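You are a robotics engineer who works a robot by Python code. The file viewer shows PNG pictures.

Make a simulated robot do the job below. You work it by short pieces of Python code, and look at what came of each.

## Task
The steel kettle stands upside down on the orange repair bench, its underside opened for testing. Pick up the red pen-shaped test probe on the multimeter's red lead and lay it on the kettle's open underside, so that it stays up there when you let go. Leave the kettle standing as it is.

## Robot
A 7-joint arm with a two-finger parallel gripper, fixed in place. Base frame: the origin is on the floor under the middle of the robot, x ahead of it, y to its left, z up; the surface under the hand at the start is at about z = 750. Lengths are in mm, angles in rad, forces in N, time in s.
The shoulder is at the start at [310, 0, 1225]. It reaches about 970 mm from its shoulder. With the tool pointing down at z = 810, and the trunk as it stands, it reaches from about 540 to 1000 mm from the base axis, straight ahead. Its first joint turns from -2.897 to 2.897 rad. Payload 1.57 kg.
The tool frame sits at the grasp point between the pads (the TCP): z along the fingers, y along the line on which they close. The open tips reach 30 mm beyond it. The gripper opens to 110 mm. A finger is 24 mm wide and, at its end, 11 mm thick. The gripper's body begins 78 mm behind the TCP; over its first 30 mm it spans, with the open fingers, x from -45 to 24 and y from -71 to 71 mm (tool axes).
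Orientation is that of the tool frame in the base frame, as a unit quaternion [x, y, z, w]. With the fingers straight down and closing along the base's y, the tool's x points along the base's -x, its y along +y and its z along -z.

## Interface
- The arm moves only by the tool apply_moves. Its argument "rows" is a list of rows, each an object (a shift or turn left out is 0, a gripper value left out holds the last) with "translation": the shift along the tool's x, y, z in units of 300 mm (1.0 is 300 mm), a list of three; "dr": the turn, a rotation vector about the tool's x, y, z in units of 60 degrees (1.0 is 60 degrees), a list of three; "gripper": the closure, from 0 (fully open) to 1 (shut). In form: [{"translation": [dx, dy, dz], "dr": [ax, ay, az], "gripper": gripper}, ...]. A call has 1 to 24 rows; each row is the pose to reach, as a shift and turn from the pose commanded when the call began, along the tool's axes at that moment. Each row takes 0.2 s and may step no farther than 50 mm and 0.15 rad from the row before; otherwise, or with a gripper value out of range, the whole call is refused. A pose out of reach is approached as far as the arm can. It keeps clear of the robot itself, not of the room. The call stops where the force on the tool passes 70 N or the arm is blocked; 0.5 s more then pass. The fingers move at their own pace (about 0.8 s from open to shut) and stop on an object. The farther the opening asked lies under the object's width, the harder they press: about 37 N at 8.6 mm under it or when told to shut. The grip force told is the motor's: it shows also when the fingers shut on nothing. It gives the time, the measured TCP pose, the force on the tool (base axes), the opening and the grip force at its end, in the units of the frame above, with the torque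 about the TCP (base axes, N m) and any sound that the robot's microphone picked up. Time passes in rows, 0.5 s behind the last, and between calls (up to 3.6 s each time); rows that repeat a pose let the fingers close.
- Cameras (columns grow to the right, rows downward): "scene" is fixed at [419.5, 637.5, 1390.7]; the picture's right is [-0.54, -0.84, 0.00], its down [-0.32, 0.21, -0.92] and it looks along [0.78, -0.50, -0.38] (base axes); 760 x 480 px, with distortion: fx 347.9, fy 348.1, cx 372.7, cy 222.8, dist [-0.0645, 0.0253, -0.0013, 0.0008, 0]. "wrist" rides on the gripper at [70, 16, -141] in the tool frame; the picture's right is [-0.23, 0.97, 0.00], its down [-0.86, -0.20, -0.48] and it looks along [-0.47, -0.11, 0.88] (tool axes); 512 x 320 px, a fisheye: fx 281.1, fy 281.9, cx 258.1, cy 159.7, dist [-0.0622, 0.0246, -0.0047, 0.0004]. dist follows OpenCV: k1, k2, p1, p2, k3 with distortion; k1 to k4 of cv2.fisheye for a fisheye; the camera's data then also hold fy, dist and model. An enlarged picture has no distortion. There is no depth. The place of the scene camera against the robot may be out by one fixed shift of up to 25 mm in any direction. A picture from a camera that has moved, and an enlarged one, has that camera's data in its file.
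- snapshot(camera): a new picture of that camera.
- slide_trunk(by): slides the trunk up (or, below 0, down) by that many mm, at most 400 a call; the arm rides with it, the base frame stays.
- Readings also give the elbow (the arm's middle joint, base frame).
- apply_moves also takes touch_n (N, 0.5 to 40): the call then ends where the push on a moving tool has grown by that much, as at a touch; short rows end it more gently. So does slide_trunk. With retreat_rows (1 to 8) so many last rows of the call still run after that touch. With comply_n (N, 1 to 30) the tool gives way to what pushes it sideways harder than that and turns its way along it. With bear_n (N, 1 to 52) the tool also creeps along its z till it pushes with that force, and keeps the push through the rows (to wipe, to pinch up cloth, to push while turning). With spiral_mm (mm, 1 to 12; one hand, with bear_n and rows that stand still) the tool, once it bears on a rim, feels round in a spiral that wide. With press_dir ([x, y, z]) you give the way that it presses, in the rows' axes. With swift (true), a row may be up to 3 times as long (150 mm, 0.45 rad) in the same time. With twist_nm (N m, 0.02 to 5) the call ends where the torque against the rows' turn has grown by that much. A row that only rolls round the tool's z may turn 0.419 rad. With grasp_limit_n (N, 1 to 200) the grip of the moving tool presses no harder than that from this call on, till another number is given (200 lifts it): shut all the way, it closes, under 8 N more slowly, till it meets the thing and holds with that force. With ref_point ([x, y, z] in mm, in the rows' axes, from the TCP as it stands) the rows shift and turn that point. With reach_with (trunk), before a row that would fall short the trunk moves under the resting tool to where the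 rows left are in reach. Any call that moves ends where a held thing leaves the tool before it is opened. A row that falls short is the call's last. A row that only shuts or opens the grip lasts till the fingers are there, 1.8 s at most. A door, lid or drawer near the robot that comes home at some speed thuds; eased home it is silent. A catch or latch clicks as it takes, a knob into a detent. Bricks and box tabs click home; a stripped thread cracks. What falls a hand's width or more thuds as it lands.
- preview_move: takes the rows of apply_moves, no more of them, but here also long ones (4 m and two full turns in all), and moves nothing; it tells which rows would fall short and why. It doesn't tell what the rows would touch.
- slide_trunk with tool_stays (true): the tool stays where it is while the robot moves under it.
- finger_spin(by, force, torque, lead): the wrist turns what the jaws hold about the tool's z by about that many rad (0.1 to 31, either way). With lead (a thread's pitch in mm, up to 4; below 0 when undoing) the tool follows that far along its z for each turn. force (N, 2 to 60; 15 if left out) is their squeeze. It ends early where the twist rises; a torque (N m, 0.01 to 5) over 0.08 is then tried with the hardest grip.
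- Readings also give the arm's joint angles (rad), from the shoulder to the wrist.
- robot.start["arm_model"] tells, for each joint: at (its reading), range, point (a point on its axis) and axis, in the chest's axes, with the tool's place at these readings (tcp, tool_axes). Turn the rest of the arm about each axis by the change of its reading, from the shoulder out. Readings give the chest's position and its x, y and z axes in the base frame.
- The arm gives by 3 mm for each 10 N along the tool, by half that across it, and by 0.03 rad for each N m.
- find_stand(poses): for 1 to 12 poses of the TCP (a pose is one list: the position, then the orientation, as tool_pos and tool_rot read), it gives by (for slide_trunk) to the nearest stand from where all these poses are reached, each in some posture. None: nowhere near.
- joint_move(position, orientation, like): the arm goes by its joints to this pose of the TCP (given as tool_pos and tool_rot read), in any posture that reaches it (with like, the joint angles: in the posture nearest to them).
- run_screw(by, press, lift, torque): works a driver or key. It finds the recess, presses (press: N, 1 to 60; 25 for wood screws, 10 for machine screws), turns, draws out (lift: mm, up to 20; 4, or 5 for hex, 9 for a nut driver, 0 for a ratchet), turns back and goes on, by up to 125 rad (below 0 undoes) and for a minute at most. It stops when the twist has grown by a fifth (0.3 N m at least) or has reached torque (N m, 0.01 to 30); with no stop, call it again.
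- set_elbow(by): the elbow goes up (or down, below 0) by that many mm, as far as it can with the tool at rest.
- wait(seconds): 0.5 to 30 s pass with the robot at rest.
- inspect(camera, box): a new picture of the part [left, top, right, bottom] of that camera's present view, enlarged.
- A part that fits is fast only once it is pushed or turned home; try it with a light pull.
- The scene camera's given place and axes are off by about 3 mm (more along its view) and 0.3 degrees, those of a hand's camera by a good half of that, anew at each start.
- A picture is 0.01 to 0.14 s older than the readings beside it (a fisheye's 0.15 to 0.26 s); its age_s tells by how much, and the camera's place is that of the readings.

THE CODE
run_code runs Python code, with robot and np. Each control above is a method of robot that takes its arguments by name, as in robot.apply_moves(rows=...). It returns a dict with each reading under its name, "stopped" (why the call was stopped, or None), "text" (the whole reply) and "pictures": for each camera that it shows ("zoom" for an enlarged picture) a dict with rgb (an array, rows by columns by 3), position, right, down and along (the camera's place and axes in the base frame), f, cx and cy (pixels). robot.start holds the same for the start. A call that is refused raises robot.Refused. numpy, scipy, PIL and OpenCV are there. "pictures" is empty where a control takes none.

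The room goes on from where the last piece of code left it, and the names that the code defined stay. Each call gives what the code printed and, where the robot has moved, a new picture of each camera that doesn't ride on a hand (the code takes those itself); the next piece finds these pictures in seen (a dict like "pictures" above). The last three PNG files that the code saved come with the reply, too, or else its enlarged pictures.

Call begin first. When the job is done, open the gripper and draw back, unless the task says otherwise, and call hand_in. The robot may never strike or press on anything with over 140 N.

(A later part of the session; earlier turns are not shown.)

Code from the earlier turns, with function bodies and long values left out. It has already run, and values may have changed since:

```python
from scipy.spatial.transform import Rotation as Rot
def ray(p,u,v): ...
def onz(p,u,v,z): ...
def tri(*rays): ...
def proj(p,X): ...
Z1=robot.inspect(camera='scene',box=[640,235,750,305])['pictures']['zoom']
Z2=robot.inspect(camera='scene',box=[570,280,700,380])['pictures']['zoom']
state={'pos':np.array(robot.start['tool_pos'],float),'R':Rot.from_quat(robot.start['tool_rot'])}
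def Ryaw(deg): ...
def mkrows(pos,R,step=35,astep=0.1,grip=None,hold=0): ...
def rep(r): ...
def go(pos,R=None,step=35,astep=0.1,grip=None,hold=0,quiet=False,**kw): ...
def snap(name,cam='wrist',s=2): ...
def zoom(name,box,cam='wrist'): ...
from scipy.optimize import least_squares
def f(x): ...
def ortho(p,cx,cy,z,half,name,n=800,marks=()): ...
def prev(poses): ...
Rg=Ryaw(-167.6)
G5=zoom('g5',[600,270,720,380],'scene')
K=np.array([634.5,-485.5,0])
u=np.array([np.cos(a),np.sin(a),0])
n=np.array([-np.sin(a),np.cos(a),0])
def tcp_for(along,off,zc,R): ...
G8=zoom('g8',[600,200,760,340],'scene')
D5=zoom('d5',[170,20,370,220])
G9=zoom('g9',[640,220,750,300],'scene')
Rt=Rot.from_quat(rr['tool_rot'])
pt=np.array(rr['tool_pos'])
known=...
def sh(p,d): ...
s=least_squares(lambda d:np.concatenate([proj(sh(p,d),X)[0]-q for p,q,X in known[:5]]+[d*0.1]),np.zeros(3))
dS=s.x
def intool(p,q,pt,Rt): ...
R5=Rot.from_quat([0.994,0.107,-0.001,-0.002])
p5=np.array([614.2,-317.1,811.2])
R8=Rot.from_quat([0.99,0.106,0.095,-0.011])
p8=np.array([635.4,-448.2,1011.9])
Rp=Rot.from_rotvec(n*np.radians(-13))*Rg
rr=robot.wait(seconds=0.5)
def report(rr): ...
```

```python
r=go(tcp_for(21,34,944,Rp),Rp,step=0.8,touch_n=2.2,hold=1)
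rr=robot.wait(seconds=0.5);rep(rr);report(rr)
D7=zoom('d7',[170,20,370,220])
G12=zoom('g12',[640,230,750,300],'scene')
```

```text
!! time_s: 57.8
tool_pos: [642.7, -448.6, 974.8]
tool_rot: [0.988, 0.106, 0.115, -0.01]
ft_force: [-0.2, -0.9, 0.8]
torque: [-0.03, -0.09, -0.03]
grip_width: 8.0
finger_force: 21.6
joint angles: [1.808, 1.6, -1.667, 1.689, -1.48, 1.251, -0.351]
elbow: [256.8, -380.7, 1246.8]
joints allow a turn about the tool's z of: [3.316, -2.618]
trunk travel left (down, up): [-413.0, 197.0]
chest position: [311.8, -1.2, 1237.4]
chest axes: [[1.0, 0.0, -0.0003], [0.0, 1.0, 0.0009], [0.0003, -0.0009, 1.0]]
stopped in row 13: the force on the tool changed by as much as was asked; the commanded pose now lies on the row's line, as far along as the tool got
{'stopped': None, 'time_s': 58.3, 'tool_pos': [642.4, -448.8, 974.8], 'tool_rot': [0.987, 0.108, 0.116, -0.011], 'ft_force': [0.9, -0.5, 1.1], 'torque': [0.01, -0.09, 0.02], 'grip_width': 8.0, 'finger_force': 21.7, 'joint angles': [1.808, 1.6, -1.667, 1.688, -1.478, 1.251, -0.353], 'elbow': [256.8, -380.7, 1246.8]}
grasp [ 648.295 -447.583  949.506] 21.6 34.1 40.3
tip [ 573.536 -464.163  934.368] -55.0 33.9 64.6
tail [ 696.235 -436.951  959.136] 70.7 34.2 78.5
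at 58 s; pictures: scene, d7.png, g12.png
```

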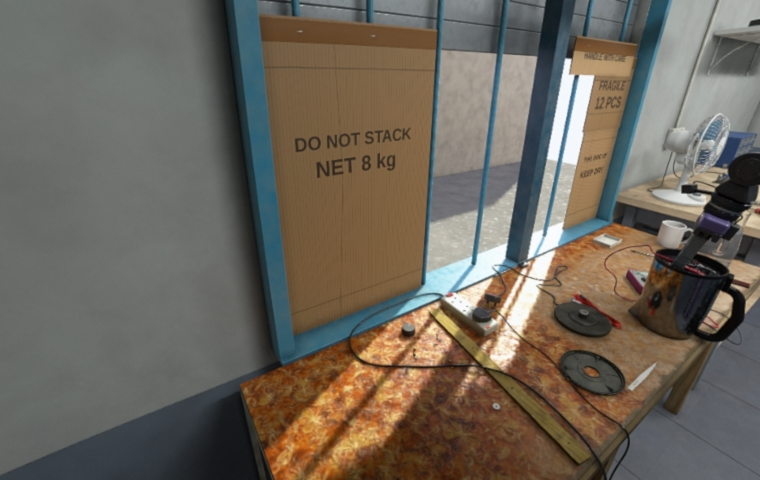

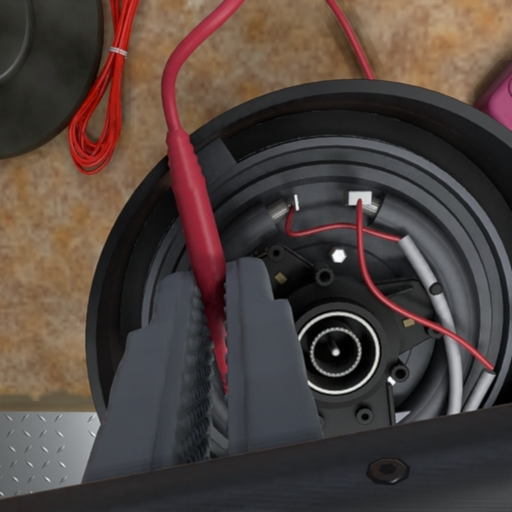

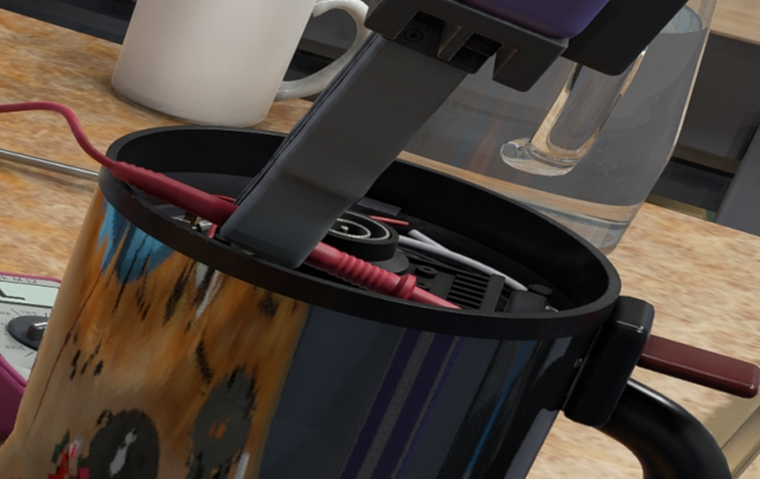

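```python
r=robot.apply_moves(rows=[{'gripper':g} for g in (0.89,0.89,0.89,0.86,0.86,0.86)]);print(r['text'])
rr=robot.wait(seconds=1.5);rep(rr)
D8=zoom('d8',[170,20,370,220])
G13=zoom('g13',[600,220,750,320],'scene')
```

```text
time_s: 59.8
tool_pos: [642.6, -448.6, 974.6]
tool_rot: [0.987, 0.107, 0.116, -0.011]
ft_force: [0.4, 0.5, 0.2]
mean force: [-0.1, -0.06, 0.12]
torque: [-0.02, -0.01, -0.03]
grip_width: 15.9
finger_force: 0.1
joint angles: [1.808, 1.6, -1.667, 1.686, -1.477, 1.253, -0.354]
elbow: [256.8, -380.7, 1246.8]
joints allow a turn about the tool's z of: [3.316, -2.618]
trunk travel left (down, up): [-413.0, 197.0]
chest position: [311.8, -1.1, 1237.4]
chest axes: [[1.0, 0.0, -0.0004], [0.0, 1.0, 0.0009], [0.0004, -0.0009, 1.0]]
{'stopped': None, 'time_s': 61.3, 'tool_pos': [642.6, -448.7, 974.6], 'tool_rot': [0.987, 0.107, 0.116, -0.011], 'ft_force': [-0.6, -0.5, 0.8], 'torque': [0.01, 0.01, 0.01], 'grip_width': 15.9, 'finger_force': 0.1, 'joint angles': [1.808, 1.6, -1.667, 1.686, -1.477, 1.253, -0.354], 'elbow': [256.8, -380.7, 1246.8]}
at 61 s; pictures: scene, d8.png, g13.png
```

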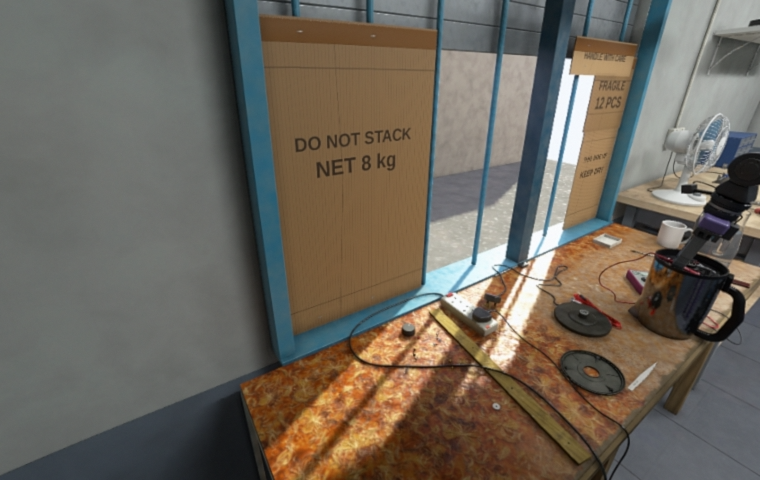

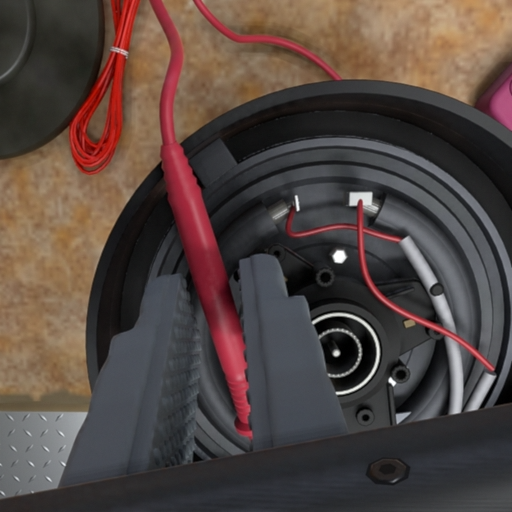

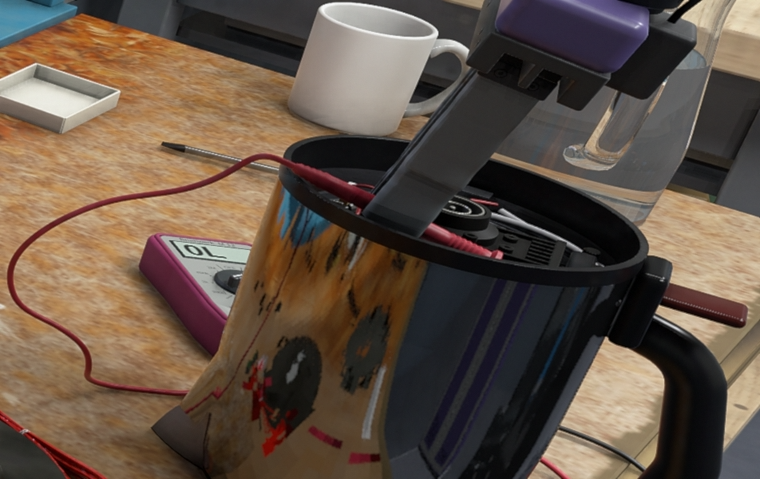

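```python
Rc=state['R']
r=go(state['pos']+Rc.apply([0,0,-4]),Rc,step=1,grip=0.83,hold=2)
r=go(state['pos']+Rc.apply([0,0,-26]),Rc,step=2,hold=1)
rr=robot.wait(seconds=2);rep(rr)
D9=zoom('d9',[170,20,370,220])
G14=zoom('g14',[600,220,750,320],'scene')
```

```text
{'stopped': None, 'time_s': 62.9, 'tool_pos': [640.6, -448.7, 979.3], 'tool_rot': [0.988, 0.107, 0.115, -0.012], 'ft_force': [1.4, 1.5, -1.3], 'torque': [0.05, -0.04, 0.0], 'grip_width': 18.7, 'finger_force': 0.1, 'joint angles': [1.812, 1.604, -1.662, 1.688, -1.47, 1.257, -0.358], 'elbow': [254.7, -381.3, 1246.7]}
{'stopped': None, 'time_s': 66.0, 'tool_pos': [635.0, -451.5, 1004.3], 'tool_rot': [0.988, 0.106, 0.114, -0.011], 'ft_force': [1.9, 0.0, 0.2], 'torque': [0.03, -0.02, 0.01], 'grip_width': 18.8, 'finger_force': 0.1, 'joint angles': [1.827, 1.639, -1.627, 1.696, -1.431, 1.286, -0.363], 'elbow': [249.3, -376.7, 1259.0]}
{'stopped': None, 'time_s': 68.0, 'tool_pos': [635.1, -451.5, 1004.2], 'tool_rot': [0.988, 0.106, 0.114, -0.011], 'ft_force': [0.3, -0.2, -0.7], 'torque': [-0.03, 0.0, 0.0], 'grip_width': 18.8, 'finger_force': 0.0, 'joint angles': [1.826, 1.639, -1.627, 1.696, -1.431, 1.286, -0.363], 'elbow': [249.3, -376.7, 1259.0]}
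at 68 s; pictures: scene, d9.png, g14.png
```

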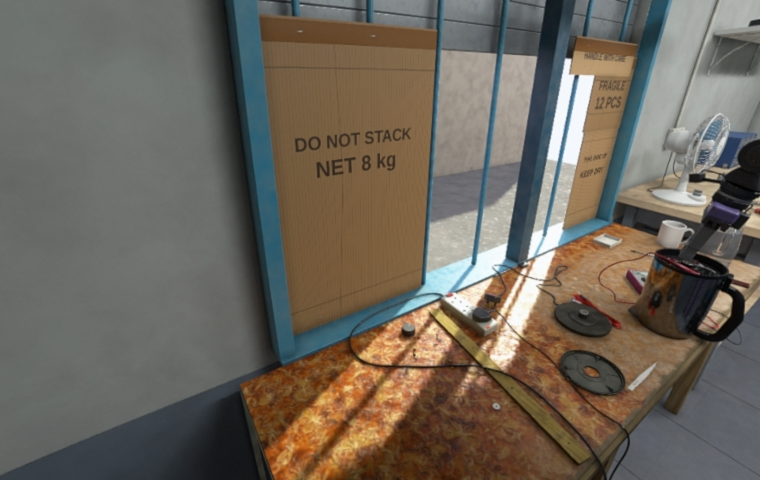

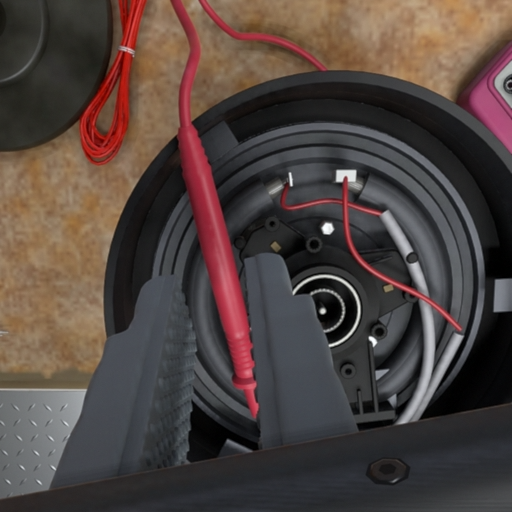

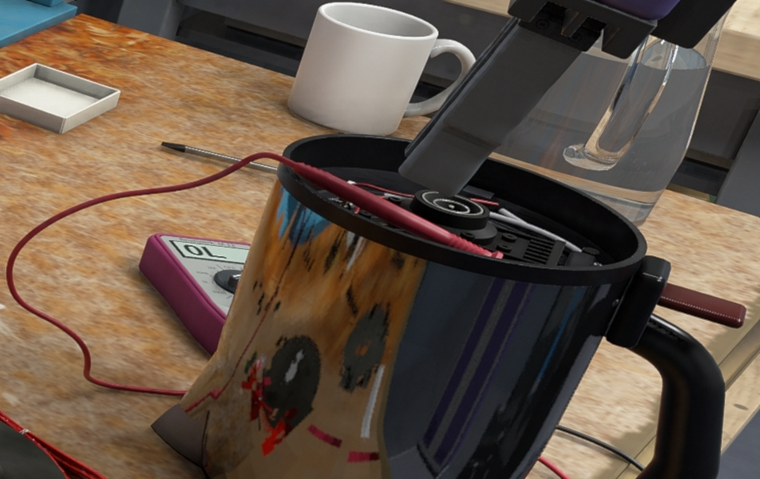

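```python
r=go([625,-452,1075],Rg,step=12,astep=0.04)
r=go([620,-455,1110],Rg,step=10,grip=0.0,hold=3)
rr=robot.wait(seconds=1)
E1=zoom('e1',[200,30,380,210])
Ga=robot.inspect(camera='scene',box=[600,220,750,320])['pictures']['zoom']
rr=robot.wait(seconds=20);print(rr['text'])
E2=zoom('e2',[200,30,380,210])
Gb=zoom('gb',[600,220,750,320],'scene')
Gc=zoom('gc',[540,220,760,420],'scene')
def redmask(p):
    a=p['rgb'].astype(int);return (a[...,0]>1.9*a[...,1])&(a[...,0]>70)&(a[...,2]>0.9*a[...,1])
for G in (G14,Ga,Gb):
    m=redmask(G)[150:270,290:520];ys,xs=np.nonzero(m);print(m.sum(),xs.mean(),ys.mean())
```

```text
{'stopped': None, 'time_s': 69.6, 'tool_pos': [624.7, -453.1, 1076.1], 'tool_rot': [0.994, 0.107, 0.001, -0.003], 'ft_force': [0.8, 0.5, 0.8], 'torque': [-0.04, 0.01, 0.0], 'grip_width': 18.8, 'finger_force': 0.1, 'joint angles': [1.717, 1.812, -1.614, 1.599, -1.325, 1.522, -0.344], 'elbow': [292.3, -370.4, 1328.2]}
{'stopped': None, 'time_s': 71.0, 'tool_pos': [619.4, -456.3, 1109.7], 'tool_rot': [0.994, 0.107, 0.0, -0.005], 'ft_force': [0.4, 0.0, 0.3], 'torque': [0.02, -0.01, 0.01], 'grip_width': 110.4, 'finger_force': 0.0, 'joint angles': [1.726, 1.855, -1.573, 1.571, -1.278, 1.571, -0.372], 'elbow': [289.9, -368.6, 1344.8]}
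time_s: 92.0
tool_pos: [619.4, -456.3, 1109.5]
tool_rot: [0.994, 0.107, 0.0, -0.005]
ft_force: [0.6, 0.2, -0.4]
mean force: [-0.02, 0.09, 0.03]
torque: [-0.02, -0.01, -0.01]
grip_width: 110.4
finger_force: 0.1
joint angles: [1.726, 1.855, -1.573, 1.571, -1.278, 1.571, -0.372]
elbow: [289.9, -368.6, 1344.8]
trunk travel left (down, up): [-413.0, 197.0]
chest position: [311.9, -1.1, 1237.4]
chest axes: [[1.0, 0.0, -0.0004], [0.0, 1.0, 0.0009], [0.0004, -0.0009, 1.0]]
1742 103.04649827784156 59.32548794489093
1891 98.89476467477525 58.077207826546804
1902 98.88958990536278 58.06572029442692
at 92 s; pictures: scene, e2.png, gb.png, gc.png
```

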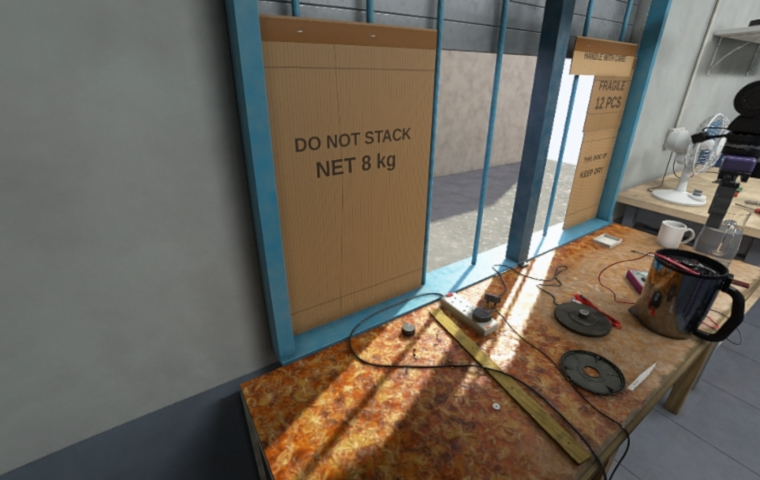

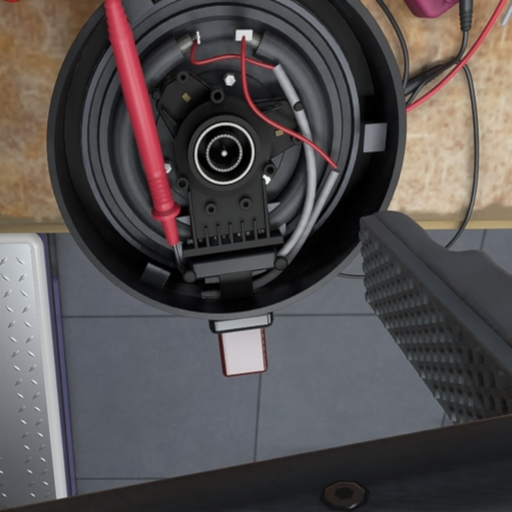

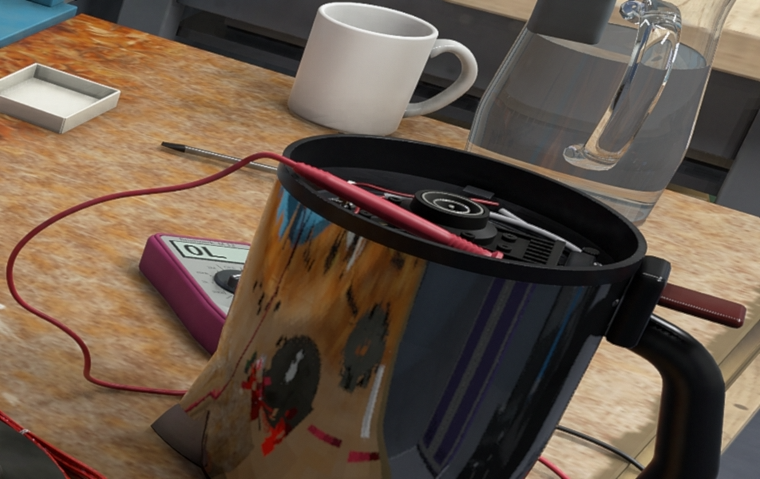

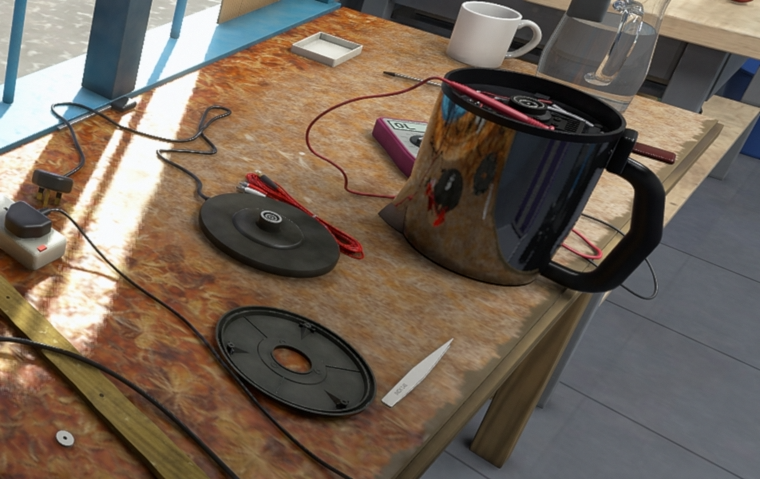

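Request:
hand_in()

```text
Handed in.
```

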